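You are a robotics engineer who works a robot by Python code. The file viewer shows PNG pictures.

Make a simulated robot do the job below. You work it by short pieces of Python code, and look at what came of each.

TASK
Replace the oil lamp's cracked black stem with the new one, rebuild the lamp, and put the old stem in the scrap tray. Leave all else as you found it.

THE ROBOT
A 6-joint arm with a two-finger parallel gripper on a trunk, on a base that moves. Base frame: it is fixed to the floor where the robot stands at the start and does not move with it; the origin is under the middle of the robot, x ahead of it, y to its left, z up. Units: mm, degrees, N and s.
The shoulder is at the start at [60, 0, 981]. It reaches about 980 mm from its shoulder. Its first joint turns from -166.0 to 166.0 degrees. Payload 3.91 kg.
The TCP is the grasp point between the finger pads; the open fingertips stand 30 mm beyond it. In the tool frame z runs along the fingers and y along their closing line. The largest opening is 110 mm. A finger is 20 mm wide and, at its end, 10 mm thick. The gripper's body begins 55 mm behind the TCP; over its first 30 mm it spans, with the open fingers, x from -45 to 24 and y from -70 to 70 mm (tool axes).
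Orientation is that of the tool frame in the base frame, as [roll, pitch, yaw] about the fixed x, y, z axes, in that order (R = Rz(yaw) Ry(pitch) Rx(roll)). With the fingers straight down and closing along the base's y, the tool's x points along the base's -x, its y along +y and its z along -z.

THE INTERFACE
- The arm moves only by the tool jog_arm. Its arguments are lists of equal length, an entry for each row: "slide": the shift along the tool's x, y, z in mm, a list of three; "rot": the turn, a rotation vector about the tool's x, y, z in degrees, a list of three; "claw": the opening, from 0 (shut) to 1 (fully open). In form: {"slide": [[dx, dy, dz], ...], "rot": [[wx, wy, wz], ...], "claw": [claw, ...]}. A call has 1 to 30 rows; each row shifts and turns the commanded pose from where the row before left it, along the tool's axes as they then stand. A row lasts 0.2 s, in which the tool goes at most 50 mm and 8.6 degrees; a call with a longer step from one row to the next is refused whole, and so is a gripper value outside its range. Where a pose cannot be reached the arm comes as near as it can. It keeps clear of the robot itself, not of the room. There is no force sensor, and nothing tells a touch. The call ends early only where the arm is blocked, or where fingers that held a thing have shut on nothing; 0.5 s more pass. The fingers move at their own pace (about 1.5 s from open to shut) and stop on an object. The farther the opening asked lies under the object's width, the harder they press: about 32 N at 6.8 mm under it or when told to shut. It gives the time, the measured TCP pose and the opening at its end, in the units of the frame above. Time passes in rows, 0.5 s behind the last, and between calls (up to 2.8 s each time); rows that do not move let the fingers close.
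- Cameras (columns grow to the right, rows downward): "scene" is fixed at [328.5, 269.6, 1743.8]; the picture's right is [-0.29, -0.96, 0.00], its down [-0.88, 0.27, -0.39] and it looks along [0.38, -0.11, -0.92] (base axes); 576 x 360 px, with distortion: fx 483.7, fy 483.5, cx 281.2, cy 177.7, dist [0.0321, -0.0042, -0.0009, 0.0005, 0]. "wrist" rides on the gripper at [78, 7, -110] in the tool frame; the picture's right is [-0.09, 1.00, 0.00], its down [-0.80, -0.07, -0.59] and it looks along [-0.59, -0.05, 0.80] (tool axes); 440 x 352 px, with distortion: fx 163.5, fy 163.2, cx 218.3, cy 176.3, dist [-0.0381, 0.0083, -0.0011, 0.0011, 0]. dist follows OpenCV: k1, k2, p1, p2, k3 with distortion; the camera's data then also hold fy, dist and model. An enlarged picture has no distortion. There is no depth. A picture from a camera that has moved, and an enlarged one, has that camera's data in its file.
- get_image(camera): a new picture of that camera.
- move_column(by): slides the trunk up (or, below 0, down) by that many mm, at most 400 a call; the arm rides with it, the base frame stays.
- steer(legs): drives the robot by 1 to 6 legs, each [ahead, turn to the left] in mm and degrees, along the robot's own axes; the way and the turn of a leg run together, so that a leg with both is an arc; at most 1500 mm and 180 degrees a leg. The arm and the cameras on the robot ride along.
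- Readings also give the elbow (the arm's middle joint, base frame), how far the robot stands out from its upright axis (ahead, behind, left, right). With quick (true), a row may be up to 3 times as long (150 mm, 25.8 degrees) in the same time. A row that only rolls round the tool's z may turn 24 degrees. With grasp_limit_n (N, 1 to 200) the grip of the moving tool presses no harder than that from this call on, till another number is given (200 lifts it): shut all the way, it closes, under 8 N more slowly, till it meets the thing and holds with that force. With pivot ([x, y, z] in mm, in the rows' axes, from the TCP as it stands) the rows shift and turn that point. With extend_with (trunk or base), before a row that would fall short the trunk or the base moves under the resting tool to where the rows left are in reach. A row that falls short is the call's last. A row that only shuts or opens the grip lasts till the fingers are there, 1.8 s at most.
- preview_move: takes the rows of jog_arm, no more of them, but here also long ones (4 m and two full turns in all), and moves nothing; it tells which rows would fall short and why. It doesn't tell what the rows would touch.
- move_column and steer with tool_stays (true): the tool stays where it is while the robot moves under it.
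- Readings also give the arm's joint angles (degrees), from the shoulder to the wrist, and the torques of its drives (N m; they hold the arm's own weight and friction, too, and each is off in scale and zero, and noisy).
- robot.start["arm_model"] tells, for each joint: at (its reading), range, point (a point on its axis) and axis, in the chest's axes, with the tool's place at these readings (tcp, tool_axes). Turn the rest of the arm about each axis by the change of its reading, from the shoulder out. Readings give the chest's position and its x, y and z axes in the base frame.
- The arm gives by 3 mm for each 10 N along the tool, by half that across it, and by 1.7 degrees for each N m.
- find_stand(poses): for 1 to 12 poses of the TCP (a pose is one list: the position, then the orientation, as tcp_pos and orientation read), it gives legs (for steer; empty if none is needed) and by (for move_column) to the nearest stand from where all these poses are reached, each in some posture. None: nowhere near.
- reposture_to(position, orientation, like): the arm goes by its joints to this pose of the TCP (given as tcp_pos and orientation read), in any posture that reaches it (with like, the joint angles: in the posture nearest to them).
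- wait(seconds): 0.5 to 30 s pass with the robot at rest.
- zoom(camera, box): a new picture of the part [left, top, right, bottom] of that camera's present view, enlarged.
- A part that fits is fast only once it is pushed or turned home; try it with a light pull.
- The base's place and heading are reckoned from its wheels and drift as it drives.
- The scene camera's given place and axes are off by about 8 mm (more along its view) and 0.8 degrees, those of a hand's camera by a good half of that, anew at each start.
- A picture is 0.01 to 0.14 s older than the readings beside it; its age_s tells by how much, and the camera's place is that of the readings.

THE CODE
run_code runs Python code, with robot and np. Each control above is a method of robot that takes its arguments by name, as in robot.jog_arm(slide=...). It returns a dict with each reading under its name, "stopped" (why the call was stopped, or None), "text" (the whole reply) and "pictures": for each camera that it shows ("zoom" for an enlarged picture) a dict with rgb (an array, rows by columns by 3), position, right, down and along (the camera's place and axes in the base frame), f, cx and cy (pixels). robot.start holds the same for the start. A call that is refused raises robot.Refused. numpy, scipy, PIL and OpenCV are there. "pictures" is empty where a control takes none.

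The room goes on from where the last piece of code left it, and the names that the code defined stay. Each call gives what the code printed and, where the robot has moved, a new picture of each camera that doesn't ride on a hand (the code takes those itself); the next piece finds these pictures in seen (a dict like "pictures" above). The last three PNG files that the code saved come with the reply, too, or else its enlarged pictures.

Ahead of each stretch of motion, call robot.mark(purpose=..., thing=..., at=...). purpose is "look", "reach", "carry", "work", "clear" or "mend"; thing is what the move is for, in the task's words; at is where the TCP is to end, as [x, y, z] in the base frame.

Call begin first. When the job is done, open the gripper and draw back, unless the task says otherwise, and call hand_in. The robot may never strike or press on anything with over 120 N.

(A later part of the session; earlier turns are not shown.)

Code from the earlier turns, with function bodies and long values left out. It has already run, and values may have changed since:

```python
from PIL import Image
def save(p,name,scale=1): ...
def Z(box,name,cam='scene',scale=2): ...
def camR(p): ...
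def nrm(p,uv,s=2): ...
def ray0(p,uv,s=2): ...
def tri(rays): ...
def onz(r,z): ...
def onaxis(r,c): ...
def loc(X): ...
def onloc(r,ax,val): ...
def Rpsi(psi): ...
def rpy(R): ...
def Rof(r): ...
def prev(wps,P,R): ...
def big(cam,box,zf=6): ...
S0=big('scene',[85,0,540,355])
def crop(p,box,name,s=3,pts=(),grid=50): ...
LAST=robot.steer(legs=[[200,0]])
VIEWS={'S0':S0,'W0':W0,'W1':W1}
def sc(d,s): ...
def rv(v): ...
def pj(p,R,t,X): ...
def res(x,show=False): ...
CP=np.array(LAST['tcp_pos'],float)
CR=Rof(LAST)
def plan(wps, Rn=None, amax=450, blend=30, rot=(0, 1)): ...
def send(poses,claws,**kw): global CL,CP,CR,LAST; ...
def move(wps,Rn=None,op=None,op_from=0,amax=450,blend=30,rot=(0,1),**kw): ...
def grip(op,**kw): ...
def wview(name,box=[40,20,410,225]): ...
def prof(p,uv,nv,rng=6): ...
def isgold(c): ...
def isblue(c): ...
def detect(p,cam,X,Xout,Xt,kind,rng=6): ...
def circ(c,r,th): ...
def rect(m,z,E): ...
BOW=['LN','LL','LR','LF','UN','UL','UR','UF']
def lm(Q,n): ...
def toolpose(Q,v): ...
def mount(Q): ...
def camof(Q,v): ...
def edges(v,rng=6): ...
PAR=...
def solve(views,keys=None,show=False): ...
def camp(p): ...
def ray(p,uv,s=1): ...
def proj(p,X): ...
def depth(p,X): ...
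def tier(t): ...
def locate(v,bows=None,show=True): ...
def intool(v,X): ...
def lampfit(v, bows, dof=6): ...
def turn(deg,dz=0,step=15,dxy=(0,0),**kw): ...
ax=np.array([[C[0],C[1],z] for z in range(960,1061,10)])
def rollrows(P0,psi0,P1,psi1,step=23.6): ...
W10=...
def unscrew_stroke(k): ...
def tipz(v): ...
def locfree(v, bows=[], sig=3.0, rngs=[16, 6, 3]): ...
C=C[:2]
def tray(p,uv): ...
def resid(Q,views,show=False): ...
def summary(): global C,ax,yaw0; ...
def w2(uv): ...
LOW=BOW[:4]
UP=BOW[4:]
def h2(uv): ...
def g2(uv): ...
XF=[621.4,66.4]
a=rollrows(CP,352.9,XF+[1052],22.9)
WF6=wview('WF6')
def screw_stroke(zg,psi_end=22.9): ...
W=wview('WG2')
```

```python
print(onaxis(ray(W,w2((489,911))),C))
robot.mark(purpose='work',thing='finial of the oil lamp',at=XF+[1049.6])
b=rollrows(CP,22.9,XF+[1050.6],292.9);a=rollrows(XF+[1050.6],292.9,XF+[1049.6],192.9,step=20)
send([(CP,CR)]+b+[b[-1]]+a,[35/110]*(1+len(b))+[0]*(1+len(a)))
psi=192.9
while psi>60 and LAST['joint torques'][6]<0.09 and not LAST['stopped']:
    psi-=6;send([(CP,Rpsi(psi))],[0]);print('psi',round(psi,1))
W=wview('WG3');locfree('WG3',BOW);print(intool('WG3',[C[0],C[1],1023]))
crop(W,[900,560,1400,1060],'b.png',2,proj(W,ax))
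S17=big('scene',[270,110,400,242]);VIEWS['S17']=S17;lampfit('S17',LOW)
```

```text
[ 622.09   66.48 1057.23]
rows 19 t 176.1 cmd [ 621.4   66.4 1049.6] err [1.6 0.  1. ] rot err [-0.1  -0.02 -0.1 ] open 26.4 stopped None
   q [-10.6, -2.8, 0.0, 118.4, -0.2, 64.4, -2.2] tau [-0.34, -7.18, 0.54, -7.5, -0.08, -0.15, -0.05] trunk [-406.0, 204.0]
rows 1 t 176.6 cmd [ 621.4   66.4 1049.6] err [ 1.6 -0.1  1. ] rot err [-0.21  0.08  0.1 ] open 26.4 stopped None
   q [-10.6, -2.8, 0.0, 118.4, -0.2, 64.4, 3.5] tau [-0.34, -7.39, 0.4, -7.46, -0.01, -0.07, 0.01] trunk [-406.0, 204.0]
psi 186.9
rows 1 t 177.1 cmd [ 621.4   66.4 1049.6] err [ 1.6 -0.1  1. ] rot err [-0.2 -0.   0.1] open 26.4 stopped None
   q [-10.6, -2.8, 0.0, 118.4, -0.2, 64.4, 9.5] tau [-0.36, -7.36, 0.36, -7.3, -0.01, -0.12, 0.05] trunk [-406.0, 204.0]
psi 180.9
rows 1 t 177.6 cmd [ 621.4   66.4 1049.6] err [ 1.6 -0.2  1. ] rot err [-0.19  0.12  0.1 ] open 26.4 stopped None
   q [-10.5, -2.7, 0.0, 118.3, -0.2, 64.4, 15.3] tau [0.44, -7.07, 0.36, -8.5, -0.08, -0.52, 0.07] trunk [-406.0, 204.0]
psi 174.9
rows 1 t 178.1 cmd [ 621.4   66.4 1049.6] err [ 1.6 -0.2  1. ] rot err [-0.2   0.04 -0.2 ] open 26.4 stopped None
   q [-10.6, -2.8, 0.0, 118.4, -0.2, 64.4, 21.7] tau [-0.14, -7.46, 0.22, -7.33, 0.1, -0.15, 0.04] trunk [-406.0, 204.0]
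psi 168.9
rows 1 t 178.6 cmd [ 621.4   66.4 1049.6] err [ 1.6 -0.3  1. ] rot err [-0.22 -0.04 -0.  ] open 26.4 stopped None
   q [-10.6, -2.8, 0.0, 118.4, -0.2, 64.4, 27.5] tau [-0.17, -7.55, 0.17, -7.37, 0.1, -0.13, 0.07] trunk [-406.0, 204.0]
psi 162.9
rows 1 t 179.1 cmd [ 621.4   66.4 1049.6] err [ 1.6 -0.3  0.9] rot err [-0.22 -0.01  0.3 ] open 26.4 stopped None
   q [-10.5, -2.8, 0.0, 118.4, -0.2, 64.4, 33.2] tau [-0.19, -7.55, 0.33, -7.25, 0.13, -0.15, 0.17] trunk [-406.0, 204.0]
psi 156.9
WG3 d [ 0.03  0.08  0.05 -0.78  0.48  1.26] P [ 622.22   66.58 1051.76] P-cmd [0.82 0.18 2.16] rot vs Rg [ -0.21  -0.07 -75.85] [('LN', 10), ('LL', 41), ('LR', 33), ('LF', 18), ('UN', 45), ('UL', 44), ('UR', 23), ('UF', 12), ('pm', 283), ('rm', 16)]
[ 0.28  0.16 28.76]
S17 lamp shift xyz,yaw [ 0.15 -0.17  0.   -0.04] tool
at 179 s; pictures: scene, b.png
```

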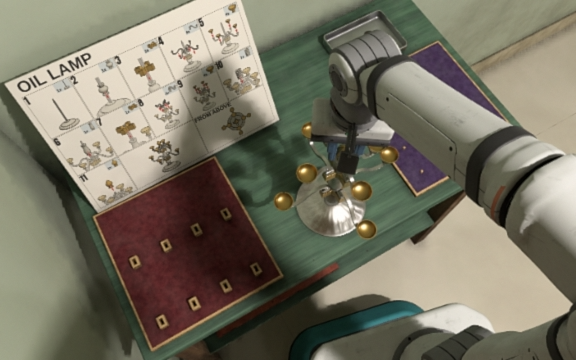

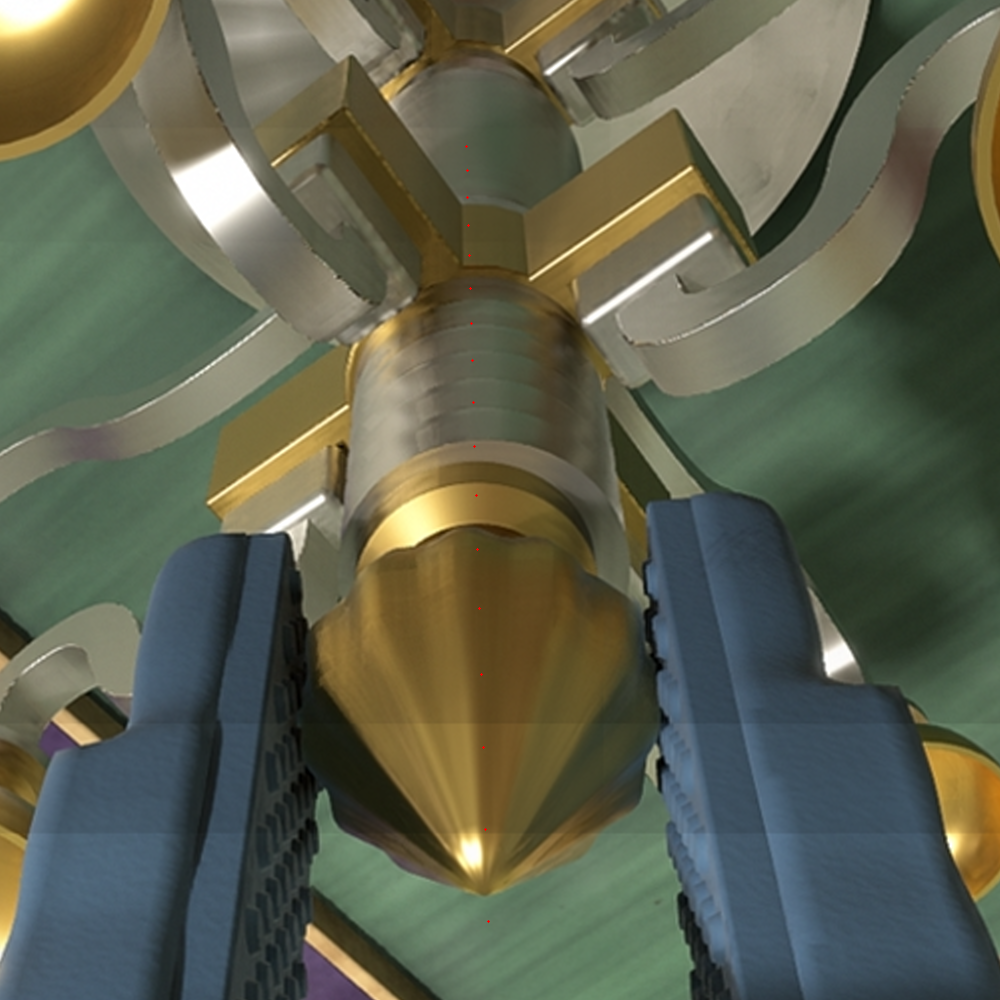

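```python
print(onaxis(ray(W,w2((484,895))),C))
for i in range(4):
    psi-=3;send([(CP,Rpsi(psi))],[0]);print('psi',round(psi,1))
    S=big('scene',[270,110,400,242]);VIEWS['S18']=S;x=lampfit('S18',LOW)
    if LAST['joint torques'][6]>0.3 or abs(x[3])>.6: break
W=wview('WG4');locfree('WG4',BOW)
crop(W,[900,560,1400,1060],'b.png',2,proj(W,ax))
```

```text
[ 621.91   66.57 1057.31]
rows 1 t 179.5 cmd [ 621.4   66.4 1049.6] err [ 1.6 -0.3  0.9] rot err [-0.22 -0.    0.5 ] open 26.4 stopped None
   q [-10.6, -2.7, 0.0, 118.4, -0.2, 64.4, 36.2] tau [-0.8, -7.66, 0.4, -7.47, 0.69, -0.45, 0.09] trunk [-406.0, 204.0]
psi 153.9
S18 lamp shift xyz,yaw [ 0.15 -0.15  0.   -0.04] tool 
rows 1 t 180.1 cmd [ 621.4   66.4 1049.6] err [ 1.6 -0.4  0.9] rot err [-0.22  0.01 -0.  ] open 26.4 stopped None
   q [-10.6, -2.7, 0.0, 118.4, -0.2, 64.4, 39.6] tau [-1.0, -7.62, 0.51, -7.67, 0.58, -0.42, 0.14] trunk [-406.0, 204.0]
psi 150.9
S18 lamp shift xyz,yaw [ 0.15 -0.15  0.   -0.05] tool 
rows 1 t 180.6 cmd [ 621.4   66.4 1049.6] err [ 1.5 -0.4  0.9] rot err [-0.08  0.05  0.3 ] open 26.4 stopped None
   q [-10.6, -2.7, 0.0, 118.4, -0.2, 64.4, 42.2] tau [-0.86, -7.84, 0.38, -7.61, 0.63, -0.46, 0.21] trunk [-406.0, 204.0]
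psi 147.9
S18 lamp shift xyz,yaw [ 0.15 -0.16  0.   -0.06] tool 
rows 1 t 181.2 cmd [ 621.4   66.4 1049.6] err [ 1.5 -0.4  0.9] rot err [-0.2  -0.11  0.1 ] open 26.4 stopped None
   q [-10.6, -2.8, 0.0, 118.5, -0.3, 64.3, 45.6] tau [-1.97, -7.78, 0.45, -7.11, 0.69, 0.18, 0.2] trunk [-406.0, 204.0]
psi 144.9
S18 lamp shift xyz,yaw [ 0.16 -0.14  0.   -0.06] tool 
WG4 d [ 0.    0.08  0.08 -0.82  0.54  1.4 ] P [ 622.08   66.54 1051.9 ] P-cmd [0.68 0.14 2.3 ] rot vs Rg [ -0.14  -0.17 -88.02] [('LN', 13), ('LL', 42), ('LR', 24), ('LF', 31), ('UN', 35), ('UL', 48), ('UR', 16), ('UF', 21), ('pm', 251), ('rm', 7)]
at 181 s; pictures: scene, b.png
```

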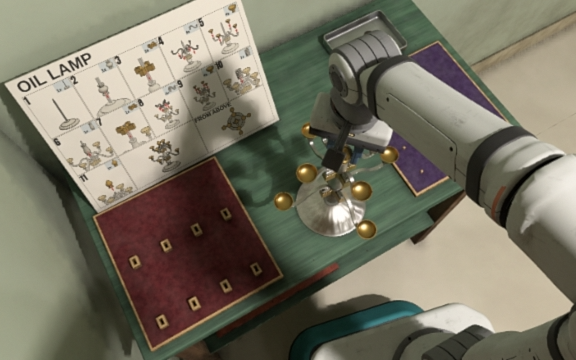

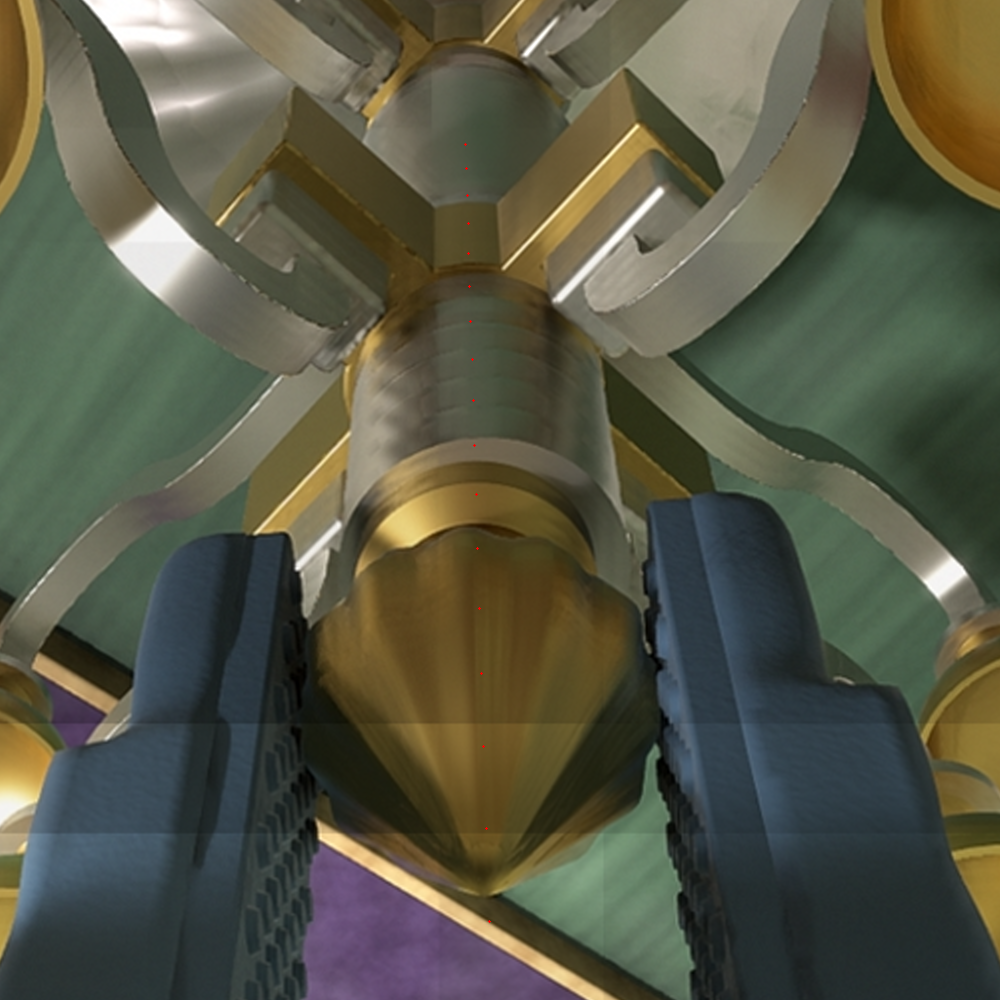

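```python
ims=[]
for i in range(5):
    psi-=5;send([(CP,Rpsi(psi))],[0]);print('psi',round(psi,1))
    S=big('scene',[270,110,400,242]);VIEWS['S18']=S;x=lampfit('S18',LOW)
    W=wview('WG5');ims.append(crop(W,[1030,770,1250,1030],None,1.5))
    if LAST['joint torques'][6]>0.3 or abs(x[3])>.6 or abs(LAST['opening']-26.4)>.25: break
locfree('WG5',BOW)
crop(W,[900,560,1400,1060],'b.png',2,proj(W,ax));Image.fromarray(np.hstack(ims)).save('a.png')
```

```text
rows 1 t 181.7 cmd [ 621.4   66.4 1049.6] err [ 1.4 -0.4  0.9] rot err [-0.35 -0.1   0.4 ] open 26.4 stopped None
   q [-10.7, -2.9, 0.0, 118.5, -0.4, 64.3, 50.3] tau [-1.91, -7.74, 0.22, -7.14, 0.69, 0.17, 0.23] trunk [-406.0, 204.0]
psi 139.9
S18 lamp shift xyz,yaw [ 0.16 -0.13  0.   -0.07] tool 
rows 1 t 182.3 cmd [ 621.4   66.4 1049.6] err [ 1.4 -0.4  0.9] rot err [-0.28 -0.14  0.4 ] open 26.4 stopped None
   q [-10.7, -2.8, 0.0, 118.5, -0.4, 64.3, 55.3] tau [-1.01, -7.5, 0.43, -7.67, 0.69, -0.38, 0.3] trunk [-406.0, 204.0]
psi 134.9
S18 lamp shift xyz,yaw [ 0.16 -0.12  0.   -0.07] tool 
rows 1 t 182.9 cmd [ 621.4   66.4 1049.6] err [ 1.3 -0.4  0.8] rot err [-0.09 -0.21  0.5 ] open 26.6 stopped None
   q [-10.6, -2.9, 0.0, 118.5, -0.2, 64.2, 60.1] tau [-0.93, -7.76, 0.43, -7.38, 0.74, -0.55, 0.3] trunk [-406.0, 204.0]
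psi 129.9
S18 lamp shift xyz,yaw [ 0.16 -0.16  0.   -0.09] tool 
rows 1 t 183.4 cmd [ 621.4   66.4 1049.6] err [ 1.4 -0.4  0.8] rot err [-0.14  0.02  0.5 ] open 26.3 stopped None
   q [-10.5, -2.7, 0.0, 118.3, -0.1, 64.5, 65.1] tau [-0.39, -7.31, 0.53, -8.18, 0.61, -0.55, 0.32] trunk [-406.0, 204.0]
psi 124.9
S18 lamp shift xyz,yaw [ 0.15 -0.13  0.   -0.1 ] tool 
WG5 d [ 0.05  0.18  0.08 -0.75  0.62  1.49] P [ 622.05   66.62 1051.89] P-cmd [0.65 0.22 2.29] rot vs Rg [  -0.25    0.05 -107.61] [('LN', 22), ('LL', 37), ('LF', 38), ('UN', 20), ('UL', 48), ('UR', 18), ('UF', 38), ('pm', 146)]
at 183 s; pictures: scene, b.png, a.png
```

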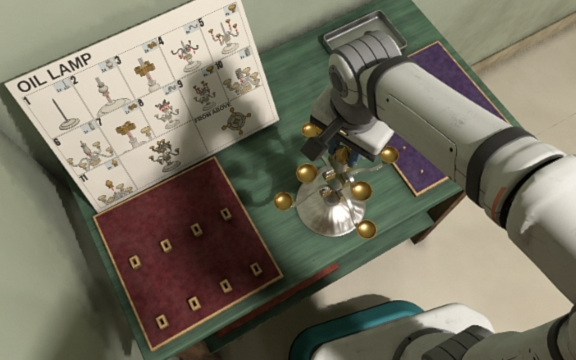

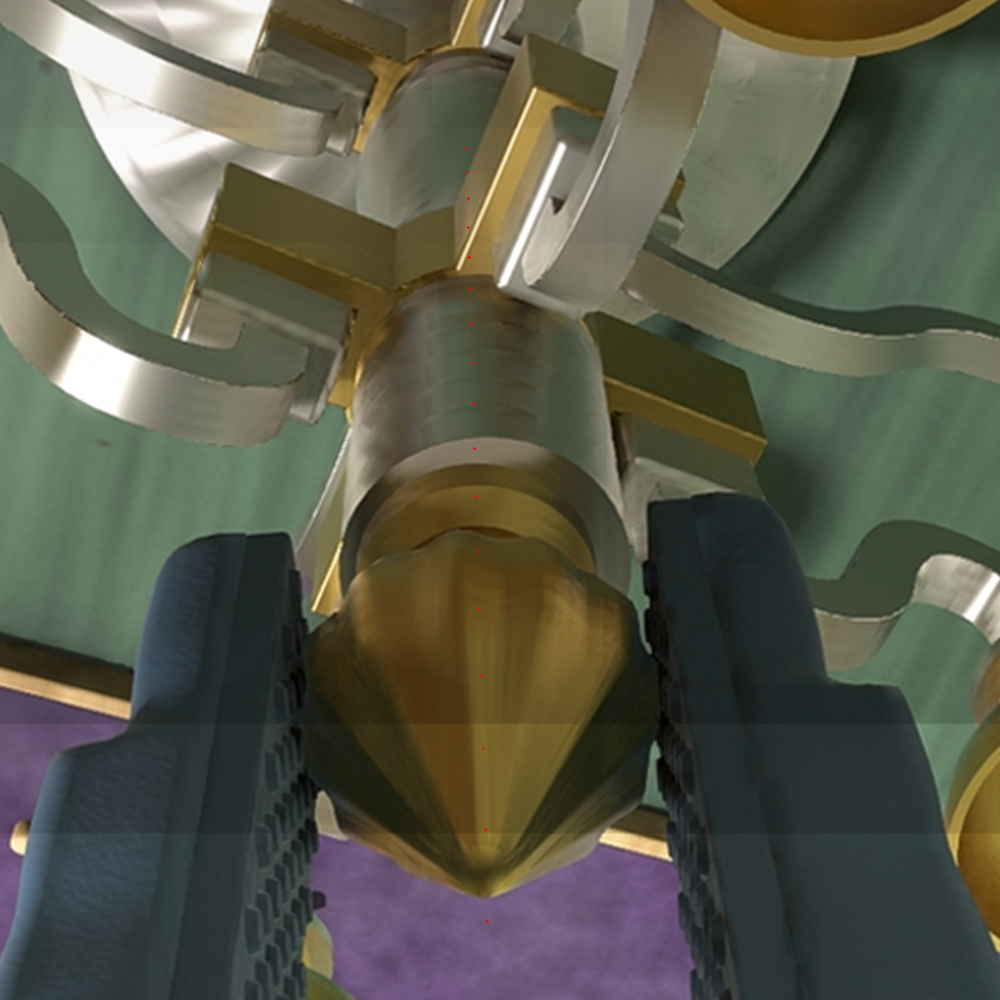

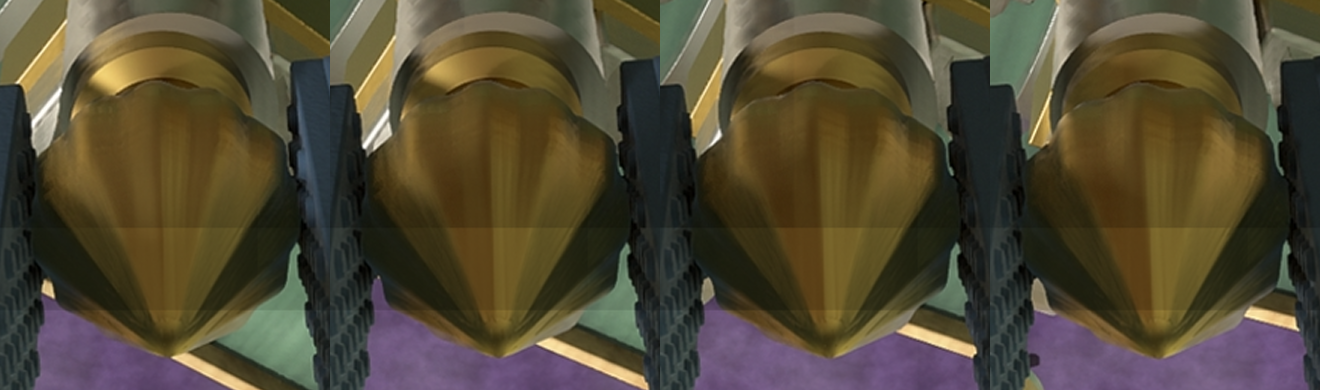

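```python
robot.mark(purpose='work',thing='finial of the oil lamp',at=XF+[1054.5])
r=move([(XF+[1054.5],15)])
if r['tcp_pos'][2]<1052.3 and r['joint torques'][3]<-10:
    robot.mark(purpose='clear',thing='oil lamp',at=[590,0,1180])
    p=(np.array(XF+[1052.]),CR)
    send([p,p],[0,50/110])
    move([(XF+[1092],100,3),(XF+[1140],200,30),([590,0,1180],200)],op=110,op_from=.25)
    SE=big('scene',[85,0,540,355]);VIEWS['SE']=SE;save(SE,'a.png',.5);lampfit('SE',UP);lampfit('SE',LOW)
    print(SE['cx'],S0['cx'],SE['cy'],S0['cy'])
    Image.fromarray(np.hstack([crop(S,[1380,830,1680,1250],None,2.5) for S in (S0,SE)])).save('b.png')
    WE=wview('WE');save(WE,'c.png',.7)
```

```text
rows 2 t 183.9 cmd [ 621.4   66.4 1054.5] err [ 1.5 -0.4 -4.1] rot err [-0.09  0.3   0.2 ] open 26.3 stopped None
   q [-10.5, -2.7, 0.0, 118.3, 0.0, 64.7, 65.2] tau [-0.32, -12.02, 0.54, -13.05, 0.35, -0.65, 0.24] trunk [-406.0, 204.0]
rows 2 t 184.8 cmd [ 621.4   66.4 1052. ] err [0.4 1.2 1.2] rot err [-0.33 -0.23  0.1 ] open 50.4 stopped None
   q [-10.7, -2.9, 0.0, 118.3, -0.3, 64.5, 65.7] tau [-0.15, -8.84, 0.18, -8.17, -0.04, -0.07, -0.07] trunk [-406.0, 204.0]
rows 8 t 186.9 cmd [ 590.    0. 1180.] err [0.1 0.2 0.3] rot err [-0.14  0.02 -0.  ] open 109.8 stopped None
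   q [-0.1, -11.4, 0.0, 106.5, -0.1, 84.8, 54.9] tau [-0.64, -5.37, 0.38, -8.82, -0.13, 0.06, 0.0] trunk [-406.0, 204.0]
SE lamp shift xyz,yaw [ 0.    0.2   0.   -0.16] tool 
SE lamp shift xyz,yaw [ 0.08 -0.07  0.   -0.12] tool 
1175 1175 1061 1061
at 187 s; pictures: scene, a.png, b.png, c.png
```

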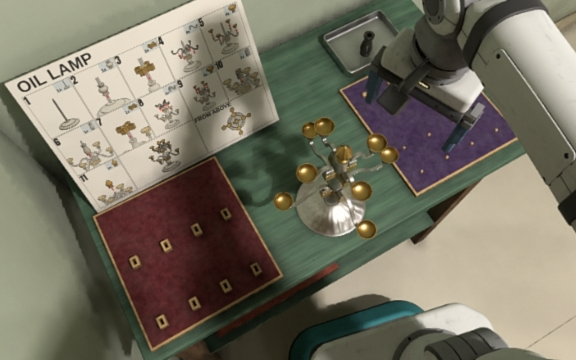

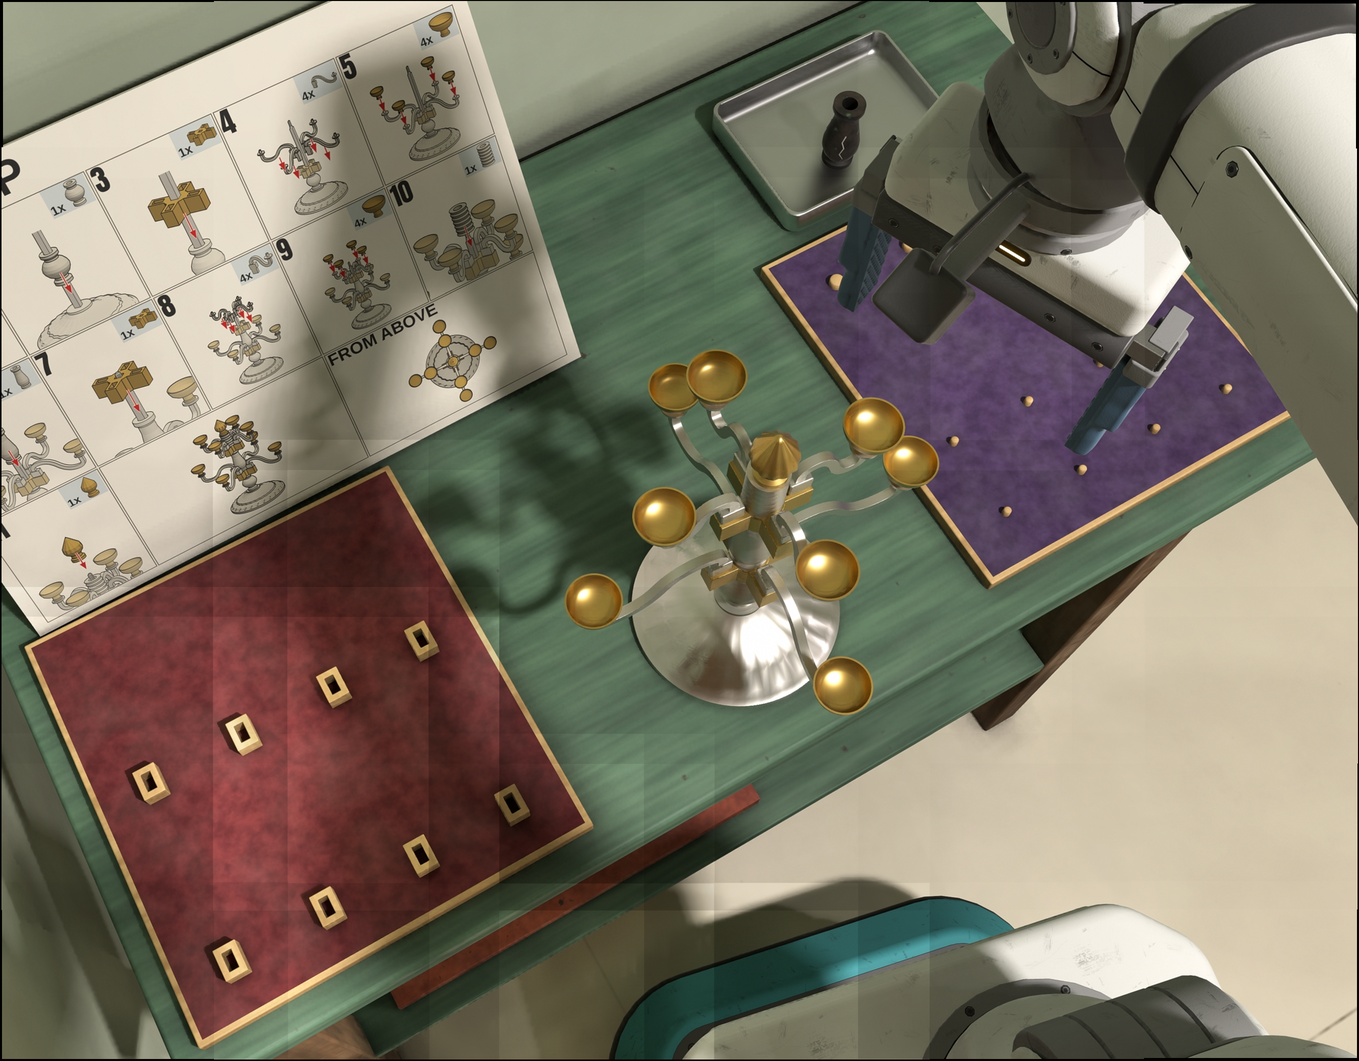

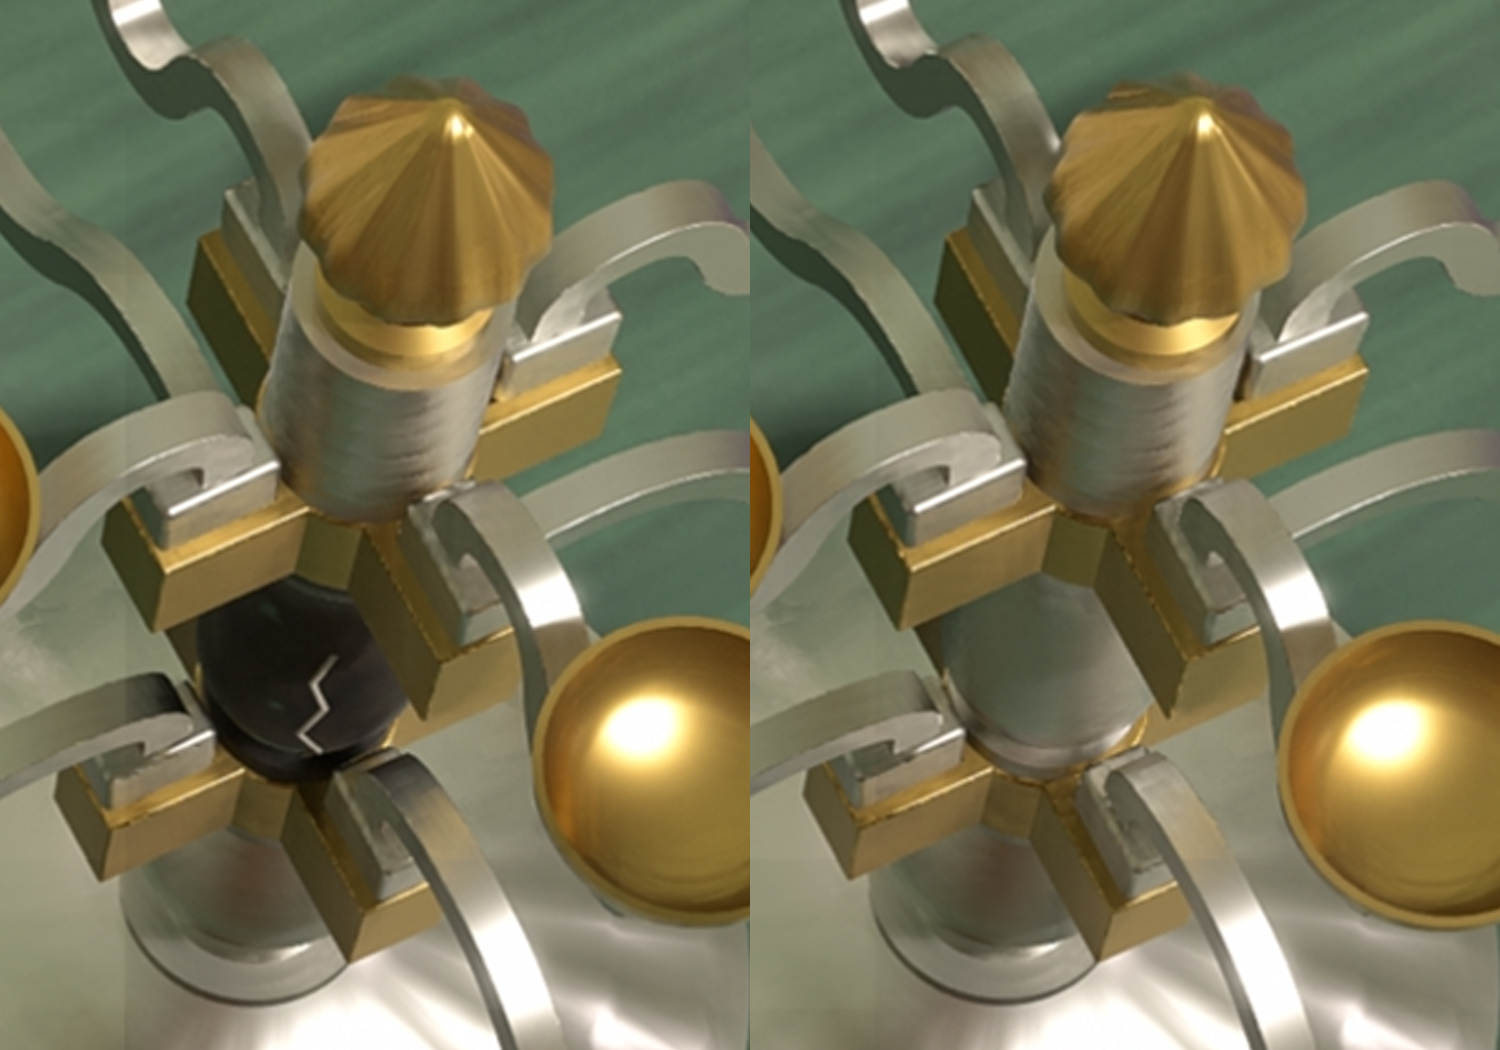

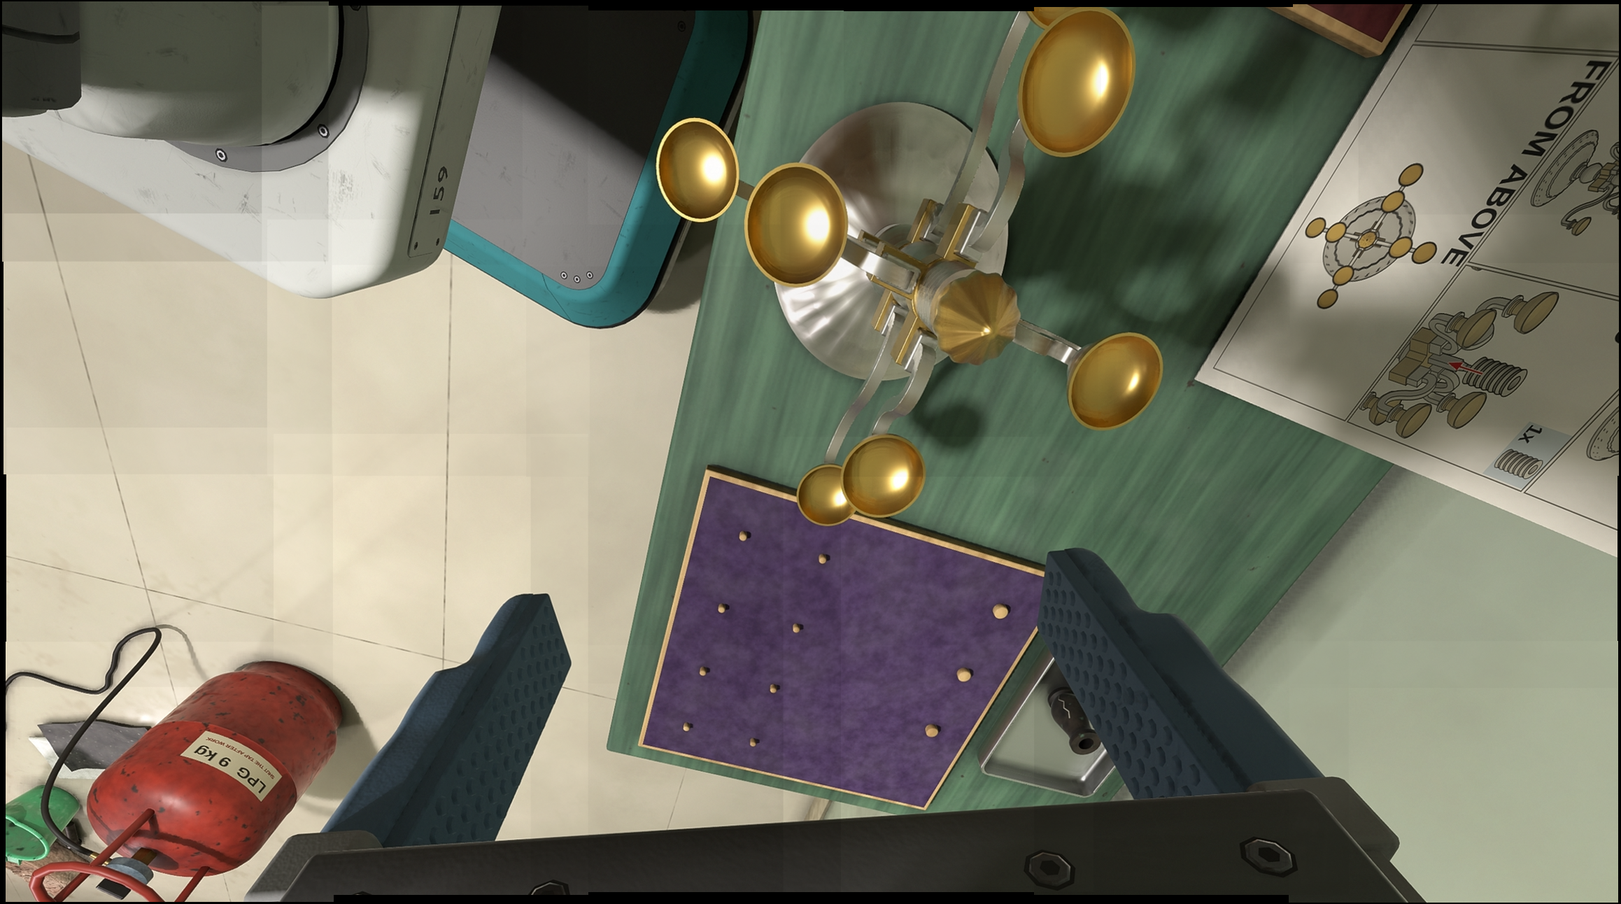

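Request:
hand_in()

```text
Handed in.
```

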